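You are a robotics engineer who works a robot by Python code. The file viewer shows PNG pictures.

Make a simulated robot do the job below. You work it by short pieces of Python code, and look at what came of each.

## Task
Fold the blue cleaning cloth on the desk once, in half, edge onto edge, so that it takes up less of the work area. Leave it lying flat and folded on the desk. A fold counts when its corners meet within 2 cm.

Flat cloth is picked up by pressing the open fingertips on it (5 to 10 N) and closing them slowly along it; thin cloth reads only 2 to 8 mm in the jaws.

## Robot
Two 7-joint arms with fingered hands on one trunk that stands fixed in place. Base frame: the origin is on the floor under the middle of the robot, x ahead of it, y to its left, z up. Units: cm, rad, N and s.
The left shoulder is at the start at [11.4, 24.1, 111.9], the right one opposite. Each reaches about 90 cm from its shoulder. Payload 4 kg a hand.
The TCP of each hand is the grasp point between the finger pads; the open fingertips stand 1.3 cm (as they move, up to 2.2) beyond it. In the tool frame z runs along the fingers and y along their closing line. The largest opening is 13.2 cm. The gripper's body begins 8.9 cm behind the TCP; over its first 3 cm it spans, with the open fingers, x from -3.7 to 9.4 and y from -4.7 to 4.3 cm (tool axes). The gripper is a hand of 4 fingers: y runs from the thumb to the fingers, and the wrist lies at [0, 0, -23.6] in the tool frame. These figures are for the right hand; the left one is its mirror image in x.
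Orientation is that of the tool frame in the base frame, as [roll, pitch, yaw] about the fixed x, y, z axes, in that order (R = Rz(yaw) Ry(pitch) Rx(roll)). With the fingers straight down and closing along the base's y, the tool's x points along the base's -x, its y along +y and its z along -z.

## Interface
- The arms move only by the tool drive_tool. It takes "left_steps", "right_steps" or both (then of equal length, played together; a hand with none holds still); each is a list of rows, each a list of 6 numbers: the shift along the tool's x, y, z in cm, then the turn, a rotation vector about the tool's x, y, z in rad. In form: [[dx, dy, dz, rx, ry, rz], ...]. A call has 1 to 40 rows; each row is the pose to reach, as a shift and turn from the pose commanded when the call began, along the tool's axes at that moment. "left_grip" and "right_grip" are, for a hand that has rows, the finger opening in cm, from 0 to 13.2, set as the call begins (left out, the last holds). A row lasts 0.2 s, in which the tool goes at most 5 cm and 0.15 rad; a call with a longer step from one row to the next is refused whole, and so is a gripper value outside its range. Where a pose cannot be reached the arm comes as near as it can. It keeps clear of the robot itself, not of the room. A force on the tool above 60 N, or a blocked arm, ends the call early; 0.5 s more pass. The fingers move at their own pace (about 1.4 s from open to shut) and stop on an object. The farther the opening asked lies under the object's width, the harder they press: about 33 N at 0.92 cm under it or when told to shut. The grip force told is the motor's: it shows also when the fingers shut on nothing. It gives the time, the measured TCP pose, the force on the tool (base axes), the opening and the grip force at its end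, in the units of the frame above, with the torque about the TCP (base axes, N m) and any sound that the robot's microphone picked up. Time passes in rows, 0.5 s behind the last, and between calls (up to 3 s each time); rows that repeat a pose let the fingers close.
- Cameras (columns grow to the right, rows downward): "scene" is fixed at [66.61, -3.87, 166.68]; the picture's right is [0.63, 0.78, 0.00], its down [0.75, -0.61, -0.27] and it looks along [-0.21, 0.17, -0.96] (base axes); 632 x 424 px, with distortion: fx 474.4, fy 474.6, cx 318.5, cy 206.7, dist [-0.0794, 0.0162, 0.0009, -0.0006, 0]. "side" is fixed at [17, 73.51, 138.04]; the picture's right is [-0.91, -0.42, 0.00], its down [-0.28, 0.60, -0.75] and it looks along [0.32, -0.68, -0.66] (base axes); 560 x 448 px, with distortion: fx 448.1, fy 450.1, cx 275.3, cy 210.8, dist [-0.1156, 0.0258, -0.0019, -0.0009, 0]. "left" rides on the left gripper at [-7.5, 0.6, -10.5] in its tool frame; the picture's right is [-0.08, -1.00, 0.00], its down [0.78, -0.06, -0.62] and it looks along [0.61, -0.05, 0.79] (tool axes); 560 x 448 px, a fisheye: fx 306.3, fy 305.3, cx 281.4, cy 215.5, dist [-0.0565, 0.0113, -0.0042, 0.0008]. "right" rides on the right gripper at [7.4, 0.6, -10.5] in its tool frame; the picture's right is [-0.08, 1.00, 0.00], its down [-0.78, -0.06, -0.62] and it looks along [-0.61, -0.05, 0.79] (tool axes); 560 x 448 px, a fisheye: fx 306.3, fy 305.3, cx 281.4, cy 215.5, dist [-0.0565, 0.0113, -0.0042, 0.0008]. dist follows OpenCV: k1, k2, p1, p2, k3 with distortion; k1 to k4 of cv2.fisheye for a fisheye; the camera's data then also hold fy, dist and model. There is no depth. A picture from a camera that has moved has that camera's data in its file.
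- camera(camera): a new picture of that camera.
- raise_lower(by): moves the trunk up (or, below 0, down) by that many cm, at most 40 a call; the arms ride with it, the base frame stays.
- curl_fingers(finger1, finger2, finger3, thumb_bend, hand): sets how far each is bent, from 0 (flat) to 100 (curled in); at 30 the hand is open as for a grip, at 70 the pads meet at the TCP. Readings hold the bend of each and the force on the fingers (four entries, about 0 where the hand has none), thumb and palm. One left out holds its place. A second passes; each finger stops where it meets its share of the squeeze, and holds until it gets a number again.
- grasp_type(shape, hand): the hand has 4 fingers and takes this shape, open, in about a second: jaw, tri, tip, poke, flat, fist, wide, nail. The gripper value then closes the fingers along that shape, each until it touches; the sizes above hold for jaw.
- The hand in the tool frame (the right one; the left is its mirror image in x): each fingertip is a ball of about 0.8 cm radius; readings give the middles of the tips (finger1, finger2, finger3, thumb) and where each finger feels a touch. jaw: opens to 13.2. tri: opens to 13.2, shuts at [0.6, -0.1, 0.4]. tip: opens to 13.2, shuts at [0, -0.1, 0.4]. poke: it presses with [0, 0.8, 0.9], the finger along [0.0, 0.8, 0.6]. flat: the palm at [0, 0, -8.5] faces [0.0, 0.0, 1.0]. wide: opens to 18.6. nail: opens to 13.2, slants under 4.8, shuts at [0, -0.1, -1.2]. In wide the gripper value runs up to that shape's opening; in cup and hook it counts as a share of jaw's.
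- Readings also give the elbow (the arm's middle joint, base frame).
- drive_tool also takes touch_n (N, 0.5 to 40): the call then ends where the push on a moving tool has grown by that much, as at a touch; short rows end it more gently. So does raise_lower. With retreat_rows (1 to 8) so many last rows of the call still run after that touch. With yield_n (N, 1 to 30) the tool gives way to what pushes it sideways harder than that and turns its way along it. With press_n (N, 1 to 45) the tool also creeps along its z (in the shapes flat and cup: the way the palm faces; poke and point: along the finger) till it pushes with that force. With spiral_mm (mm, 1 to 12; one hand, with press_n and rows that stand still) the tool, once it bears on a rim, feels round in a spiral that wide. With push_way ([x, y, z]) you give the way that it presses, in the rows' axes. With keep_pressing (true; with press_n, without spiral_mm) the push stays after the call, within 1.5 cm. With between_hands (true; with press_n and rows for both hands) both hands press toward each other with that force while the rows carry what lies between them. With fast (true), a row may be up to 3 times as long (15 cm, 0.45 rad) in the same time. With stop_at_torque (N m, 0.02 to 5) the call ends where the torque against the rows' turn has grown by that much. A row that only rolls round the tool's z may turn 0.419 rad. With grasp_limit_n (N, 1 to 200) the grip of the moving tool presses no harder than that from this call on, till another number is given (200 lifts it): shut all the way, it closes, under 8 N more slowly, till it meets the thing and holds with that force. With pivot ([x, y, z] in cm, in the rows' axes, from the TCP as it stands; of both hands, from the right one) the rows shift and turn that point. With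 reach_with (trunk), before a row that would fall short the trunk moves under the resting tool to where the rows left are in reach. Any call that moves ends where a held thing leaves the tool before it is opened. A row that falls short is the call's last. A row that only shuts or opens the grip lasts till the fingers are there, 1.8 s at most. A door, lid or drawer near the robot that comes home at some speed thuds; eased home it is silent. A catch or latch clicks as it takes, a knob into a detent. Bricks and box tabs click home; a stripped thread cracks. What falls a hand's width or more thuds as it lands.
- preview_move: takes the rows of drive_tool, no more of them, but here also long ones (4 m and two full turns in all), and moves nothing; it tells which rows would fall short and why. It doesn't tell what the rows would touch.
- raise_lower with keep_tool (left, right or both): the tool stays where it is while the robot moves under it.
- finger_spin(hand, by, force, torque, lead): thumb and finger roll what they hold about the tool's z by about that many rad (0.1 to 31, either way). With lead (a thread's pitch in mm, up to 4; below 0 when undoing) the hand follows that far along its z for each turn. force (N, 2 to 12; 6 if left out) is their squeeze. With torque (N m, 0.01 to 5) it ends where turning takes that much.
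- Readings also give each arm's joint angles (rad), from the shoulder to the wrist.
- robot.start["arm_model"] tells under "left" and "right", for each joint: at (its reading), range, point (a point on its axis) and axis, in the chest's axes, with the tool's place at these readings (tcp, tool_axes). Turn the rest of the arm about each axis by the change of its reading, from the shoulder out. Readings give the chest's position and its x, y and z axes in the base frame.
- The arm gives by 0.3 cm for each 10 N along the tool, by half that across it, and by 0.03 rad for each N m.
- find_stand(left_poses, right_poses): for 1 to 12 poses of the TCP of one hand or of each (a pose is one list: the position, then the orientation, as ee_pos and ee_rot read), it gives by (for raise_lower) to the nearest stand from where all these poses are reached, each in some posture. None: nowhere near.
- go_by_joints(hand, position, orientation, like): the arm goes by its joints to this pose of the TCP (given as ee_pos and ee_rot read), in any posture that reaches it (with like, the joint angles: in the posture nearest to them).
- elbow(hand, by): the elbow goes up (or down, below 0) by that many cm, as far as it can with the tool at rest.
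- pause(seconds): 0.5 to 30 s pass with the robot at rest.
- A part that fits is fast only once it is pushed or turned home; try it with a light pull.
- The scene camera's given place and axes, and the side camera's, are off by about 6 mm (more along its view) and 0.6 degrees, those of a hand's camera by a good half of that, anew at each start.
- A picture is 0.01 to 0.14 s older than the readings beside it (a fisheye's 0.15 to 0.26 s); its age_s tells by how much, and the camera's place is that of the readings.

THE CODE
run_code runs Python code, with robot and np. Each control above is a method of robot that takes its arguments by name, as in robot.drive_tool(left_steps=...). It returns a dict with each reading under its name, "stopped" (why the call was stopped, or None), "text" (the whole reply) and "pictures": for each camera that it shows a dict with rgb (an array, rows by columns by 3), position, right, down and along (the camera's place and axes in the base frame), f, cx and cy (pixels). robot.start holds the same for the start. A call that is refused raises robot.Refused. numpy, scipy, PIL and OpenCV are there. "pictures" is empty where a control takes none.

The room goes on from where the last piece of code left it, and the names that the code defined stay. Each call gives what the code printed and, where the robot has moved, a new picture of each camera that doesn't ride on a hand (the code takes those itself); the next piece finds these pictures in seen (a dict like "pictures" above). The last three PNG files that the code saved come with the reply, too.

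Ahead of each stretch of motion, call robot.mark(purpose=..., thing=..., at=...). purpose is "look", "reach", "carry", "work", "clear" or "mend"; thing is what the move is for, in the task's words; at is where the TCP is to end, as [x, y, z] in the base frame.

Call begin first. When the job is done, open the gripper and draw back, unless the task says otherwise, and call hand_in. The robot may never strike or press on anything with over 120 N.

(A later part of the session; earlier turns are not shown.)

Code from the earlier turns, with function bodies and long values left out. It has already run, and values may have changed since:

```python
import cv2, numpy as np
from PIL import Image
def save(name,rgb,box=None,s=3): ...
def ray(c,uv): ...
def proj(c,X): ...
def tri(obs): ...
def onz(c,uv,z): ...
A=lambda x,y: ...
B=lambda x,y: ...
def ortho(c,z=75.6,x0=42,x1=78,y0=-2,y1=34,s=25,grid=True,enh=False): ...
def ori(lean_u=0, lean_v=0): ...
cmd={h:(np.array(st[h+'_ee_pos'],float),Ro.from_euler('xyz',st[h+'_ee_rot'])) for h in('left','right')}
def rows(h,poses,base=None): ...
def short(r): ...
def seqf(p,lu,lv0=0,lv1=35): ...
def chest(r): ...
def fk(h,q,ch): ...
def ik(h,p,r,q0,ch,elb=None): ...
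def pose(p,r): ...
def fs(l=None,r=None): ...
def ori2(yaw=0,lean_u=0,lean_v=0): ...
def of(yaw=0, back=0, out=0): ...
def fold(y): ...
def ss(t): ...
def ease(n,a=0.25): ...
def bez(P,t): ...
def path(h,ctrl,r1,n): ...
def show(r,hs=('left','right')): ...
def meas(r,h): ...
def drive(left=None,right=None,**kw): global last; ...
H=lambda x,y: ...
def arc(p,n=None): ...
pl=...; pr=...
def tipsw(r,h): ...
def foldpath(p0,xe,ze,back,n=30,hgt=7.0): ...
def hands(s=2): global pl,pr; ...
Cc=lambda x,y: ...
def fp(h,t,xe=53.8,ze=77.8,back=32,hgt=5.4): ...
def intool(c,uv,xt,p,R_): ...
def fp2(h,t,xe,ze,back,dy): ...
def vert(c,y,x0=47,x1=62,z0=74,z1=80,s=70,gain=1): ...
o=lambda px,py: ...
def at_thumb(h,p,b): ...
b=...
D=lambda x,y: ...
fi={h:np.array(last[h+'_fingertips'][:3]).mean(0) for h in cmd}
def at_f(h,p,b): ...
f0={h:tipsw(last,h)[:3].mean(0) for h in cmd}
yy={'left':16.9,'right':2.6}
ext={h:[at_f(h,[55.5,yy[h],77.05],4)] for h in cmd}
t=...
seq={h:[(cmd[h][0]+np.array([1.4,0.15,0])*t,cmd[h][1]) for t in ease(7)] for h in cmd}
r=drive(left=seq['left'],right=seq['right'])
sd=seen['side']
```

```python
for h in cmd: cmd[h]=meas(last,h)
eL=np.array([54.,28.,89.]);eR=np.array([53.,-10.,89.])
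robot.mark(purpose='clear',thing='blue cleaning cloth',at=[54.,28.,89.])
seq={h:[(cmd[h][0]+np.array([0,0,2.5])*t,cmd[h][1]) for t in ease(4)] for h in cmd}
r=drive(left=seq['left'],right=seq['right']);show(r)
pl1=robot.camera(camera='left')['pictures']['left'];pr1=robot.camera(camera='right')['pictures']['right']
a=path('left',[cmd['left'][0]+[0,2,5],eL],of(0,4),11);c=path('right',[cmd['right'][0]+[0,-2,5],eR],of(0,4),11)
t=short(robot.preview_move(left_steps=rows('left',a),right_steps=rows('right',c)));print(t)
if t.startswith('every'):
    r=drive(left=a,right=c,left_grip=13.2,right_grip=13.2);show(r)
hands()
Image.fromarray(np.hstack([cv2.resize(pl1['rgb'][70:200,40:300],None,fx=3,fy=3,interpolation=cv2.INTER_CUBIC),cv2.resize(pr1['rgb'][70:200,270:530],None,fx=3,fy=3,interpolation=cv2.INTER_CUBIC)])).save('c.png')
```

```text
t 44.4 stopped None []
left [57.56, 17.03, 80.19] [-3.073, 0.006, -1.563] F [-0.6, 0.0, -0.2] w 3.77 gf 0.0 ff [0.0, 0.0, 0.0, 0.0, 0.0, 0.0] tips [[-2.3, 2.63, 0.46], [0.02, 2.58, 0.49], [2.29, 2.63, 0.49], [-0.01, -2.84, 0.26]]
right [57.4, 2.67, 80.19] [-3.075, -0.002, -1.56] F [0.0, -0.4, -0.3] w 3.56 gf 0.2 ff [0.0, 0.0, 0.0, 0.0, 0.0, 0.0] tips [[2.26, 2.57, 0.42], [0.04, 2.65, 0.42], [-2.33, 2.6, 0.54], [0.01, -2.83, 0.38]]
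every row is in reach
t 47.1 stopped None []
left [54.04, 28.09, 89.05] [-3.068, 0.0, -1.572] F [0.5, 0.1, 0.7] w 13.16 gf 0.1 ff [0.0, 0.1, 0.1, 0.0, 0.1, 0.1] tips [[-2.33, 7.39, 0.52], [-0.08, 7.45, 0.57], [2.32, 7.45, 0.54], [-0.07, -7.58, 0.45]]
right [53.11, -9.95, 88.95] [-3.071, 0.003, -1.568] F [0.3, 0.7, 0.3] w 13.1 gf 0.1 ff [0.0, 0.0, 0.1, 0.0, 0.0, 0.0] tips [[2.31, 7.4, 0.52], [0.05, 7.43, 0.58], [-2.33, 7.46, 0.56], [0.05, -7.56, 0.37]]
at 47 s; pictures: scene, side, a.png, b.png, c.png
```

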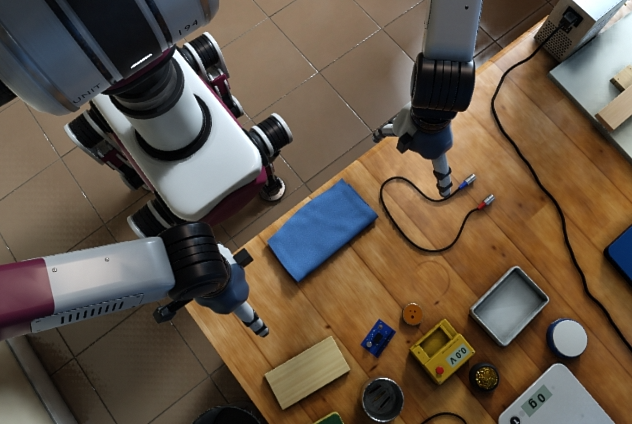

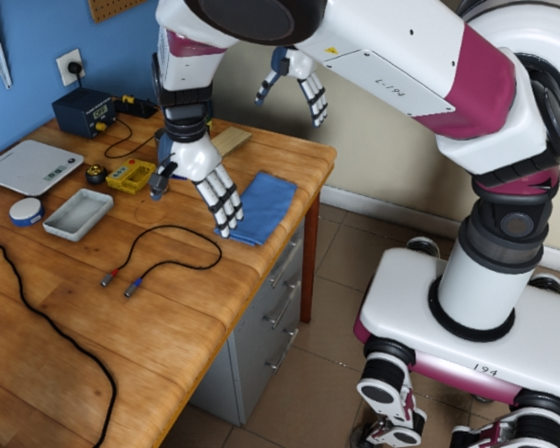

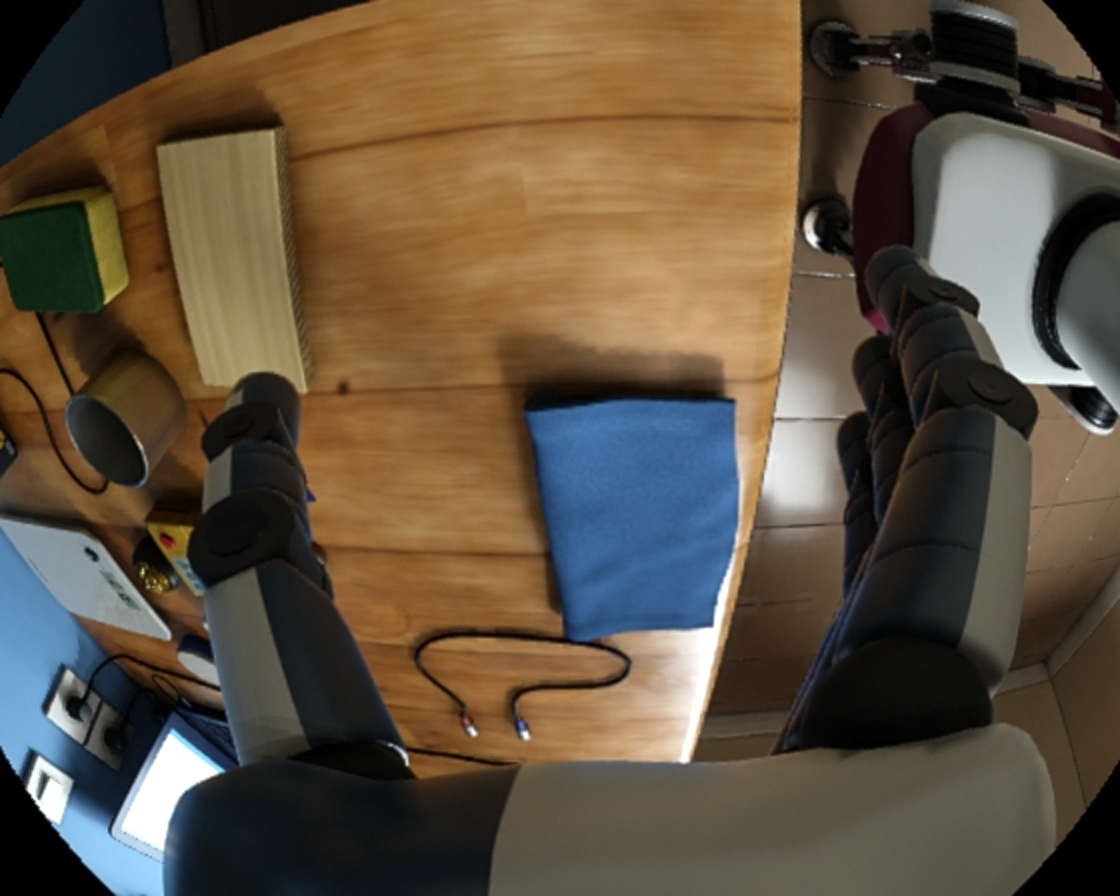

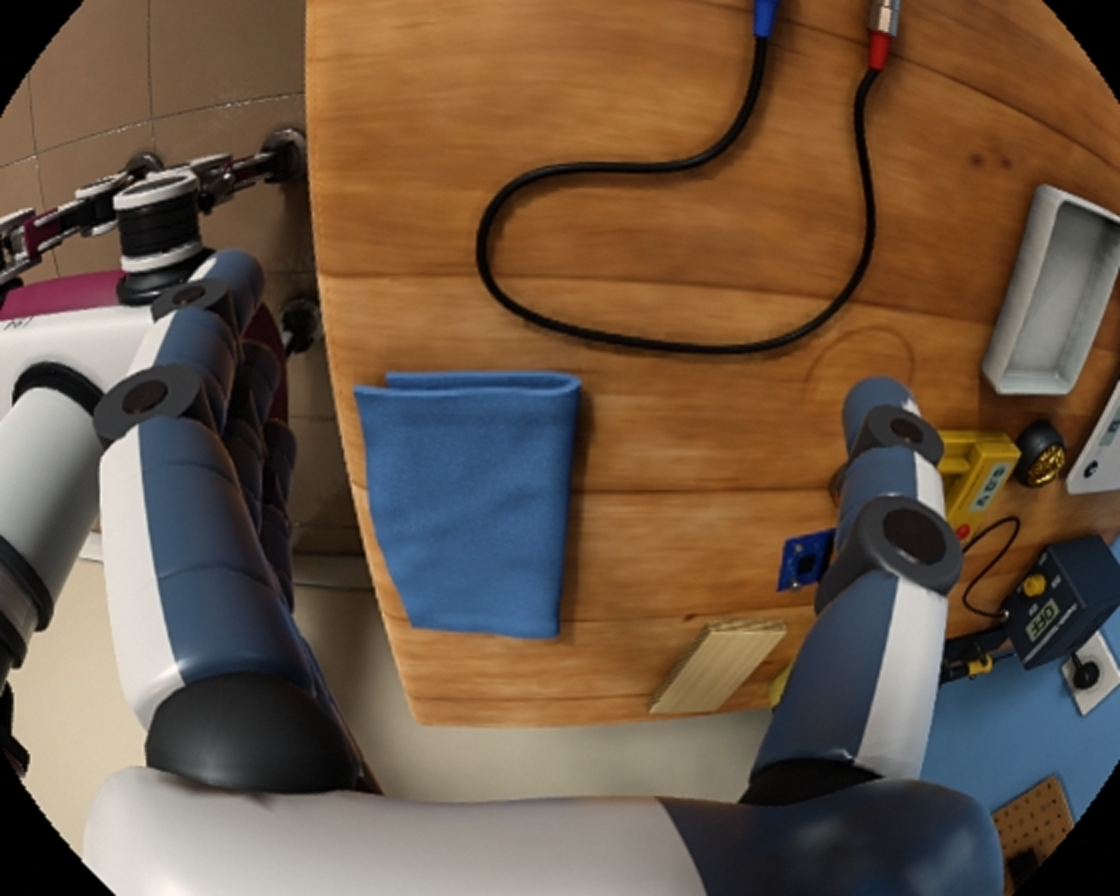

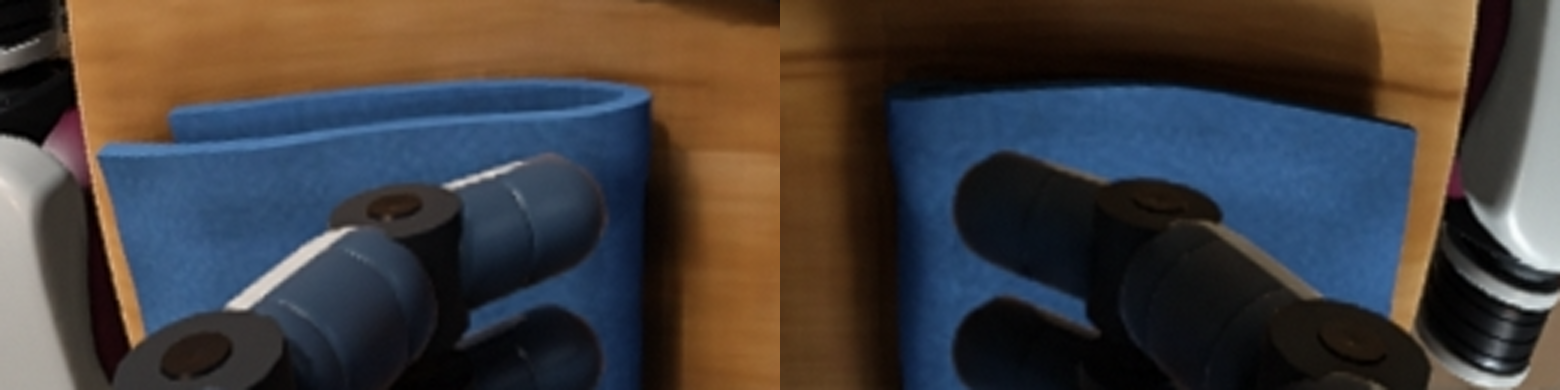

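```python
def avg(cam,n=8):
    ps=[robot.camera(camera=cam)['pictures'][cam] for _ in range(n)];c=dict(ps[-1]);c['rgb']=np.mean([p['rgb'] for p in ps],0).astype(np.uint8);return c
pl=avg('left');pr=avg('right');sc=avg('scene');sd=avg('side')
def crop(c,box,s,g=1): return cv2.resize(np.clip(c['rgb'][box[1]:box[3],box[0]:box[2]]*float(g),0,255).astype(np.uint8),None,fx=s,fy=s,interpolation=cv2.INTER_CUBIC)
Image.fromarray(np.hstack([crop(pl,(170,175,220,210),15),crop(pl1,(65,95,115,130),15)])).save('a.png')
Image.fromarray(np.vstack([crop(pr,(255,185,380,220),12,2.5),crop(pr1,(390,85,515,120),12,2.5)])).save('b.png')
Image.fromarray(ortho(sc,z=75.7,x0=42,x1=60,y0=-5,y1=25,s=36)).save('c.png')
```

```text
at 47 s; pictures: a.png, b.png, c.png
```

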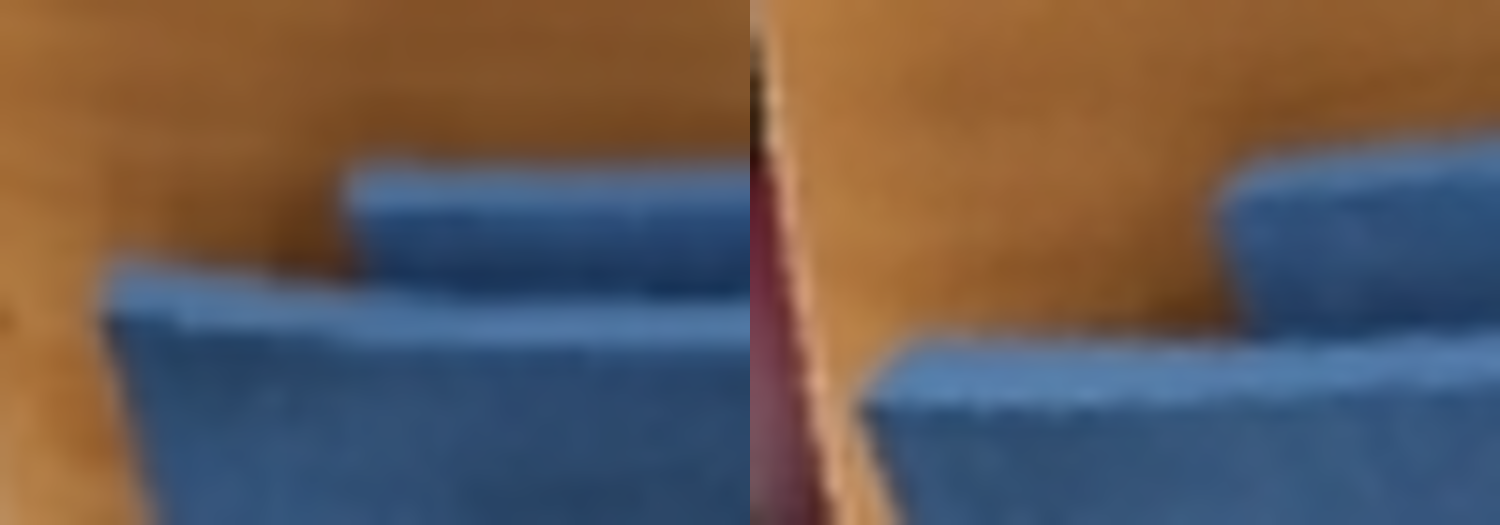

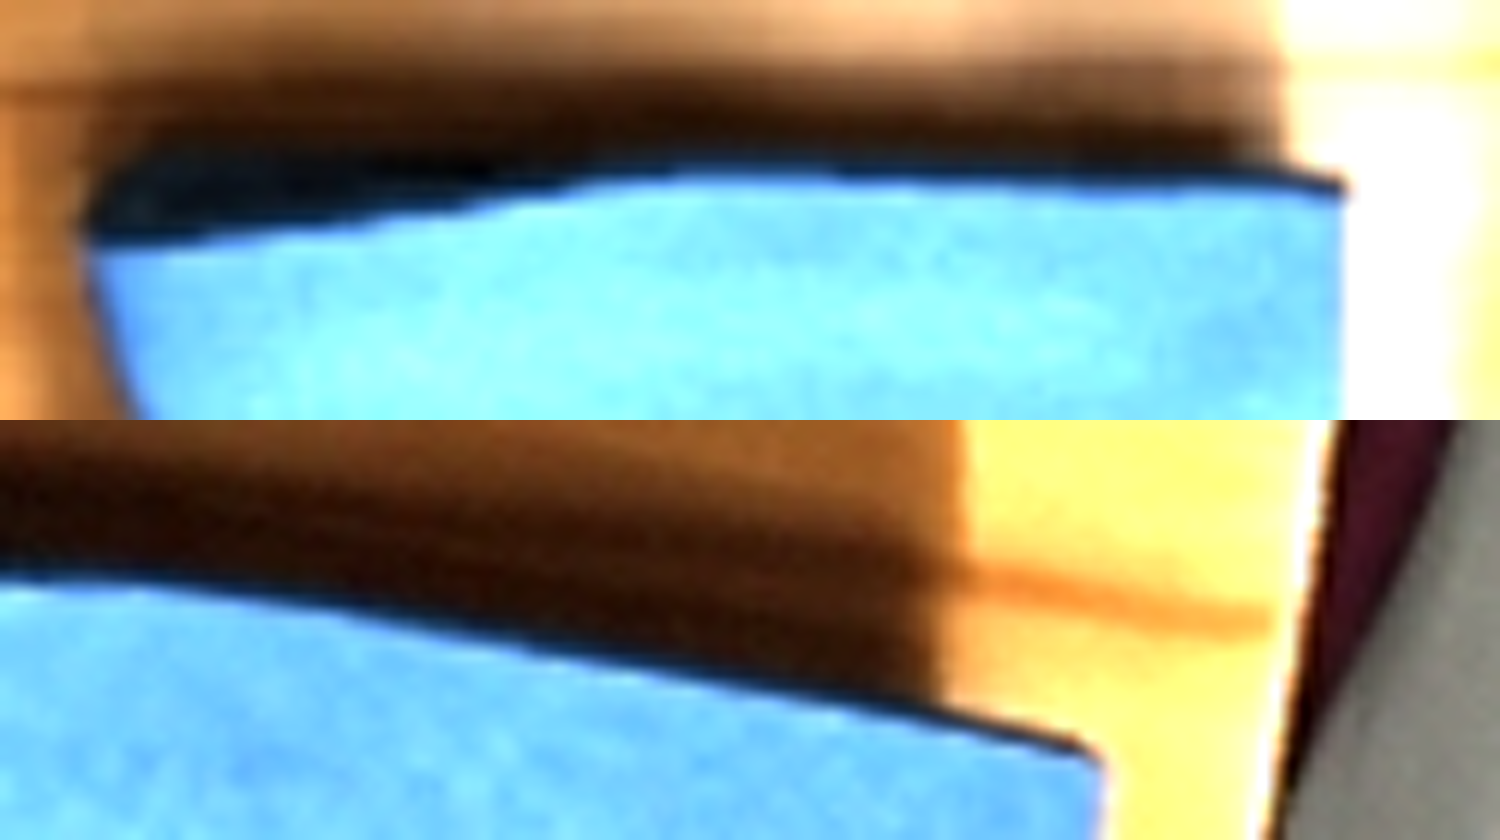

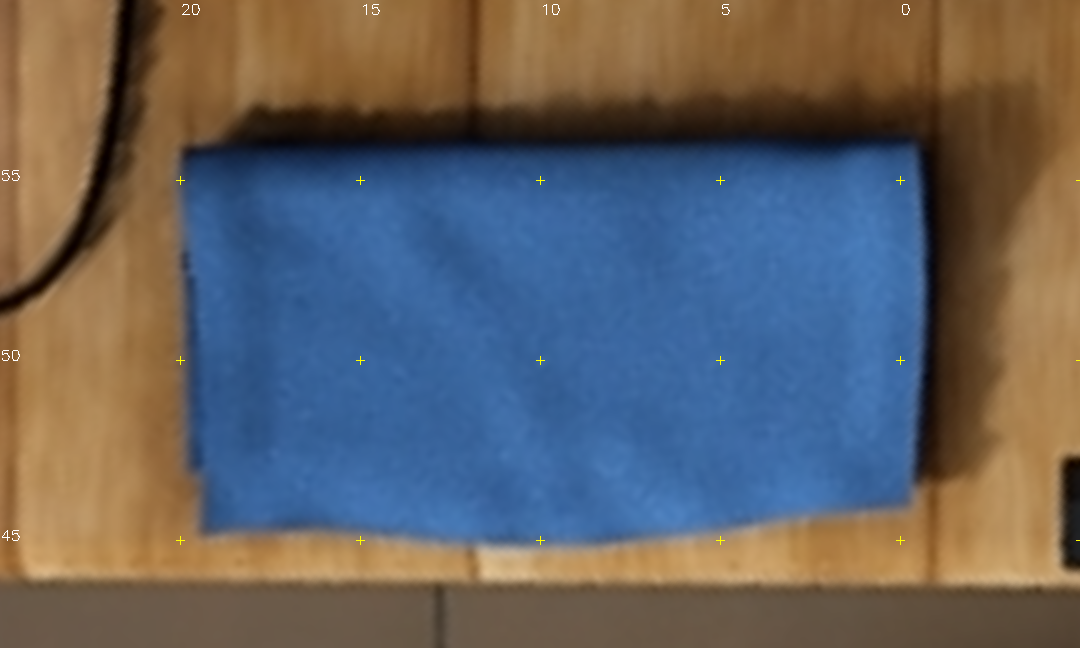

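```python
E=lambda x,y:(170+(x+.5)/15-.5,175+(y+.5)/15-.5)
F=lambda x,y:(65+(x-750+.5)/15-.5,95+(y+.5)/15-.5)
sp=lambda px,py:proj(sc,[60-py/36,25-px/36,75.7])[0]
for nm,c,lo,tp in(('far',pl,E(342,208),E(101,315)),('near',pl1,F(1215,208),F(858,405)),('scene',sc,sp(189,472),sp(201,535))):
    a=onz(c,lo,75.6)
    print(nm,a.round(2),[((b:=onz(c,tp,75.6+dz)).round(2).tolist(),round(float(np.linalg.norm(a-b)),2)) for dz in(0,0.25,0.5)])
a,e1=tri([(pl,E(342,208)),(pl1,F(1215,208)),(sc,sp(189,472))]);b,e2=tri([(pl,E(101,315)),(pl1,F(858,405)),(sc,sp(201,535))]);print(a,b,e1,e2,np.linalg.norm(a-b))
print('top R',onz(sc,sp(914,503),75.9),'fold R',onz(sc,sp(917,140),76.2),'fold L',onz(sc,sp(183,148),76.2))
```

```text
far [47.23 19.9  75.6 ] [([45.54, 19.07, 75.6], 1.88), ([45.61, 19.25, 75.85], 1.76), ([45.69, 19.42, 76.1], 1.69)]
near [47.08 19.81 75.6 ] [([45.15, 19.17, 75.6], 2.04), ([45.33, 19.26, 75.85], 1.85), ([45.51, 19.34, 76.1], 1.71)]
scene [46.86 19.78 75.6 ] [([45.11, 19.45, 75.6], 1.78), ([45.17, 19.38, 75.85], 1.76), ([45.23, 19.32, 76.1], 1.77)]
[47.01952124 19.79010353 75.49044954] [45.42765087 19.31317334 75.98941572] [0.18, 0.02, 0.18] [0.22, 0.01, 0.22] 1.7350737553499282
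top R [46.06834894 -0.39457941 75.9       ] fold R [56.16507037 -0.48926883 76.2       ] fold L [55.94340516 19.79014585 76.2       ]
at 47 s; pictures: none, as the robot has not moved
```

Request:
hand_in()

```text
Handed in.
```

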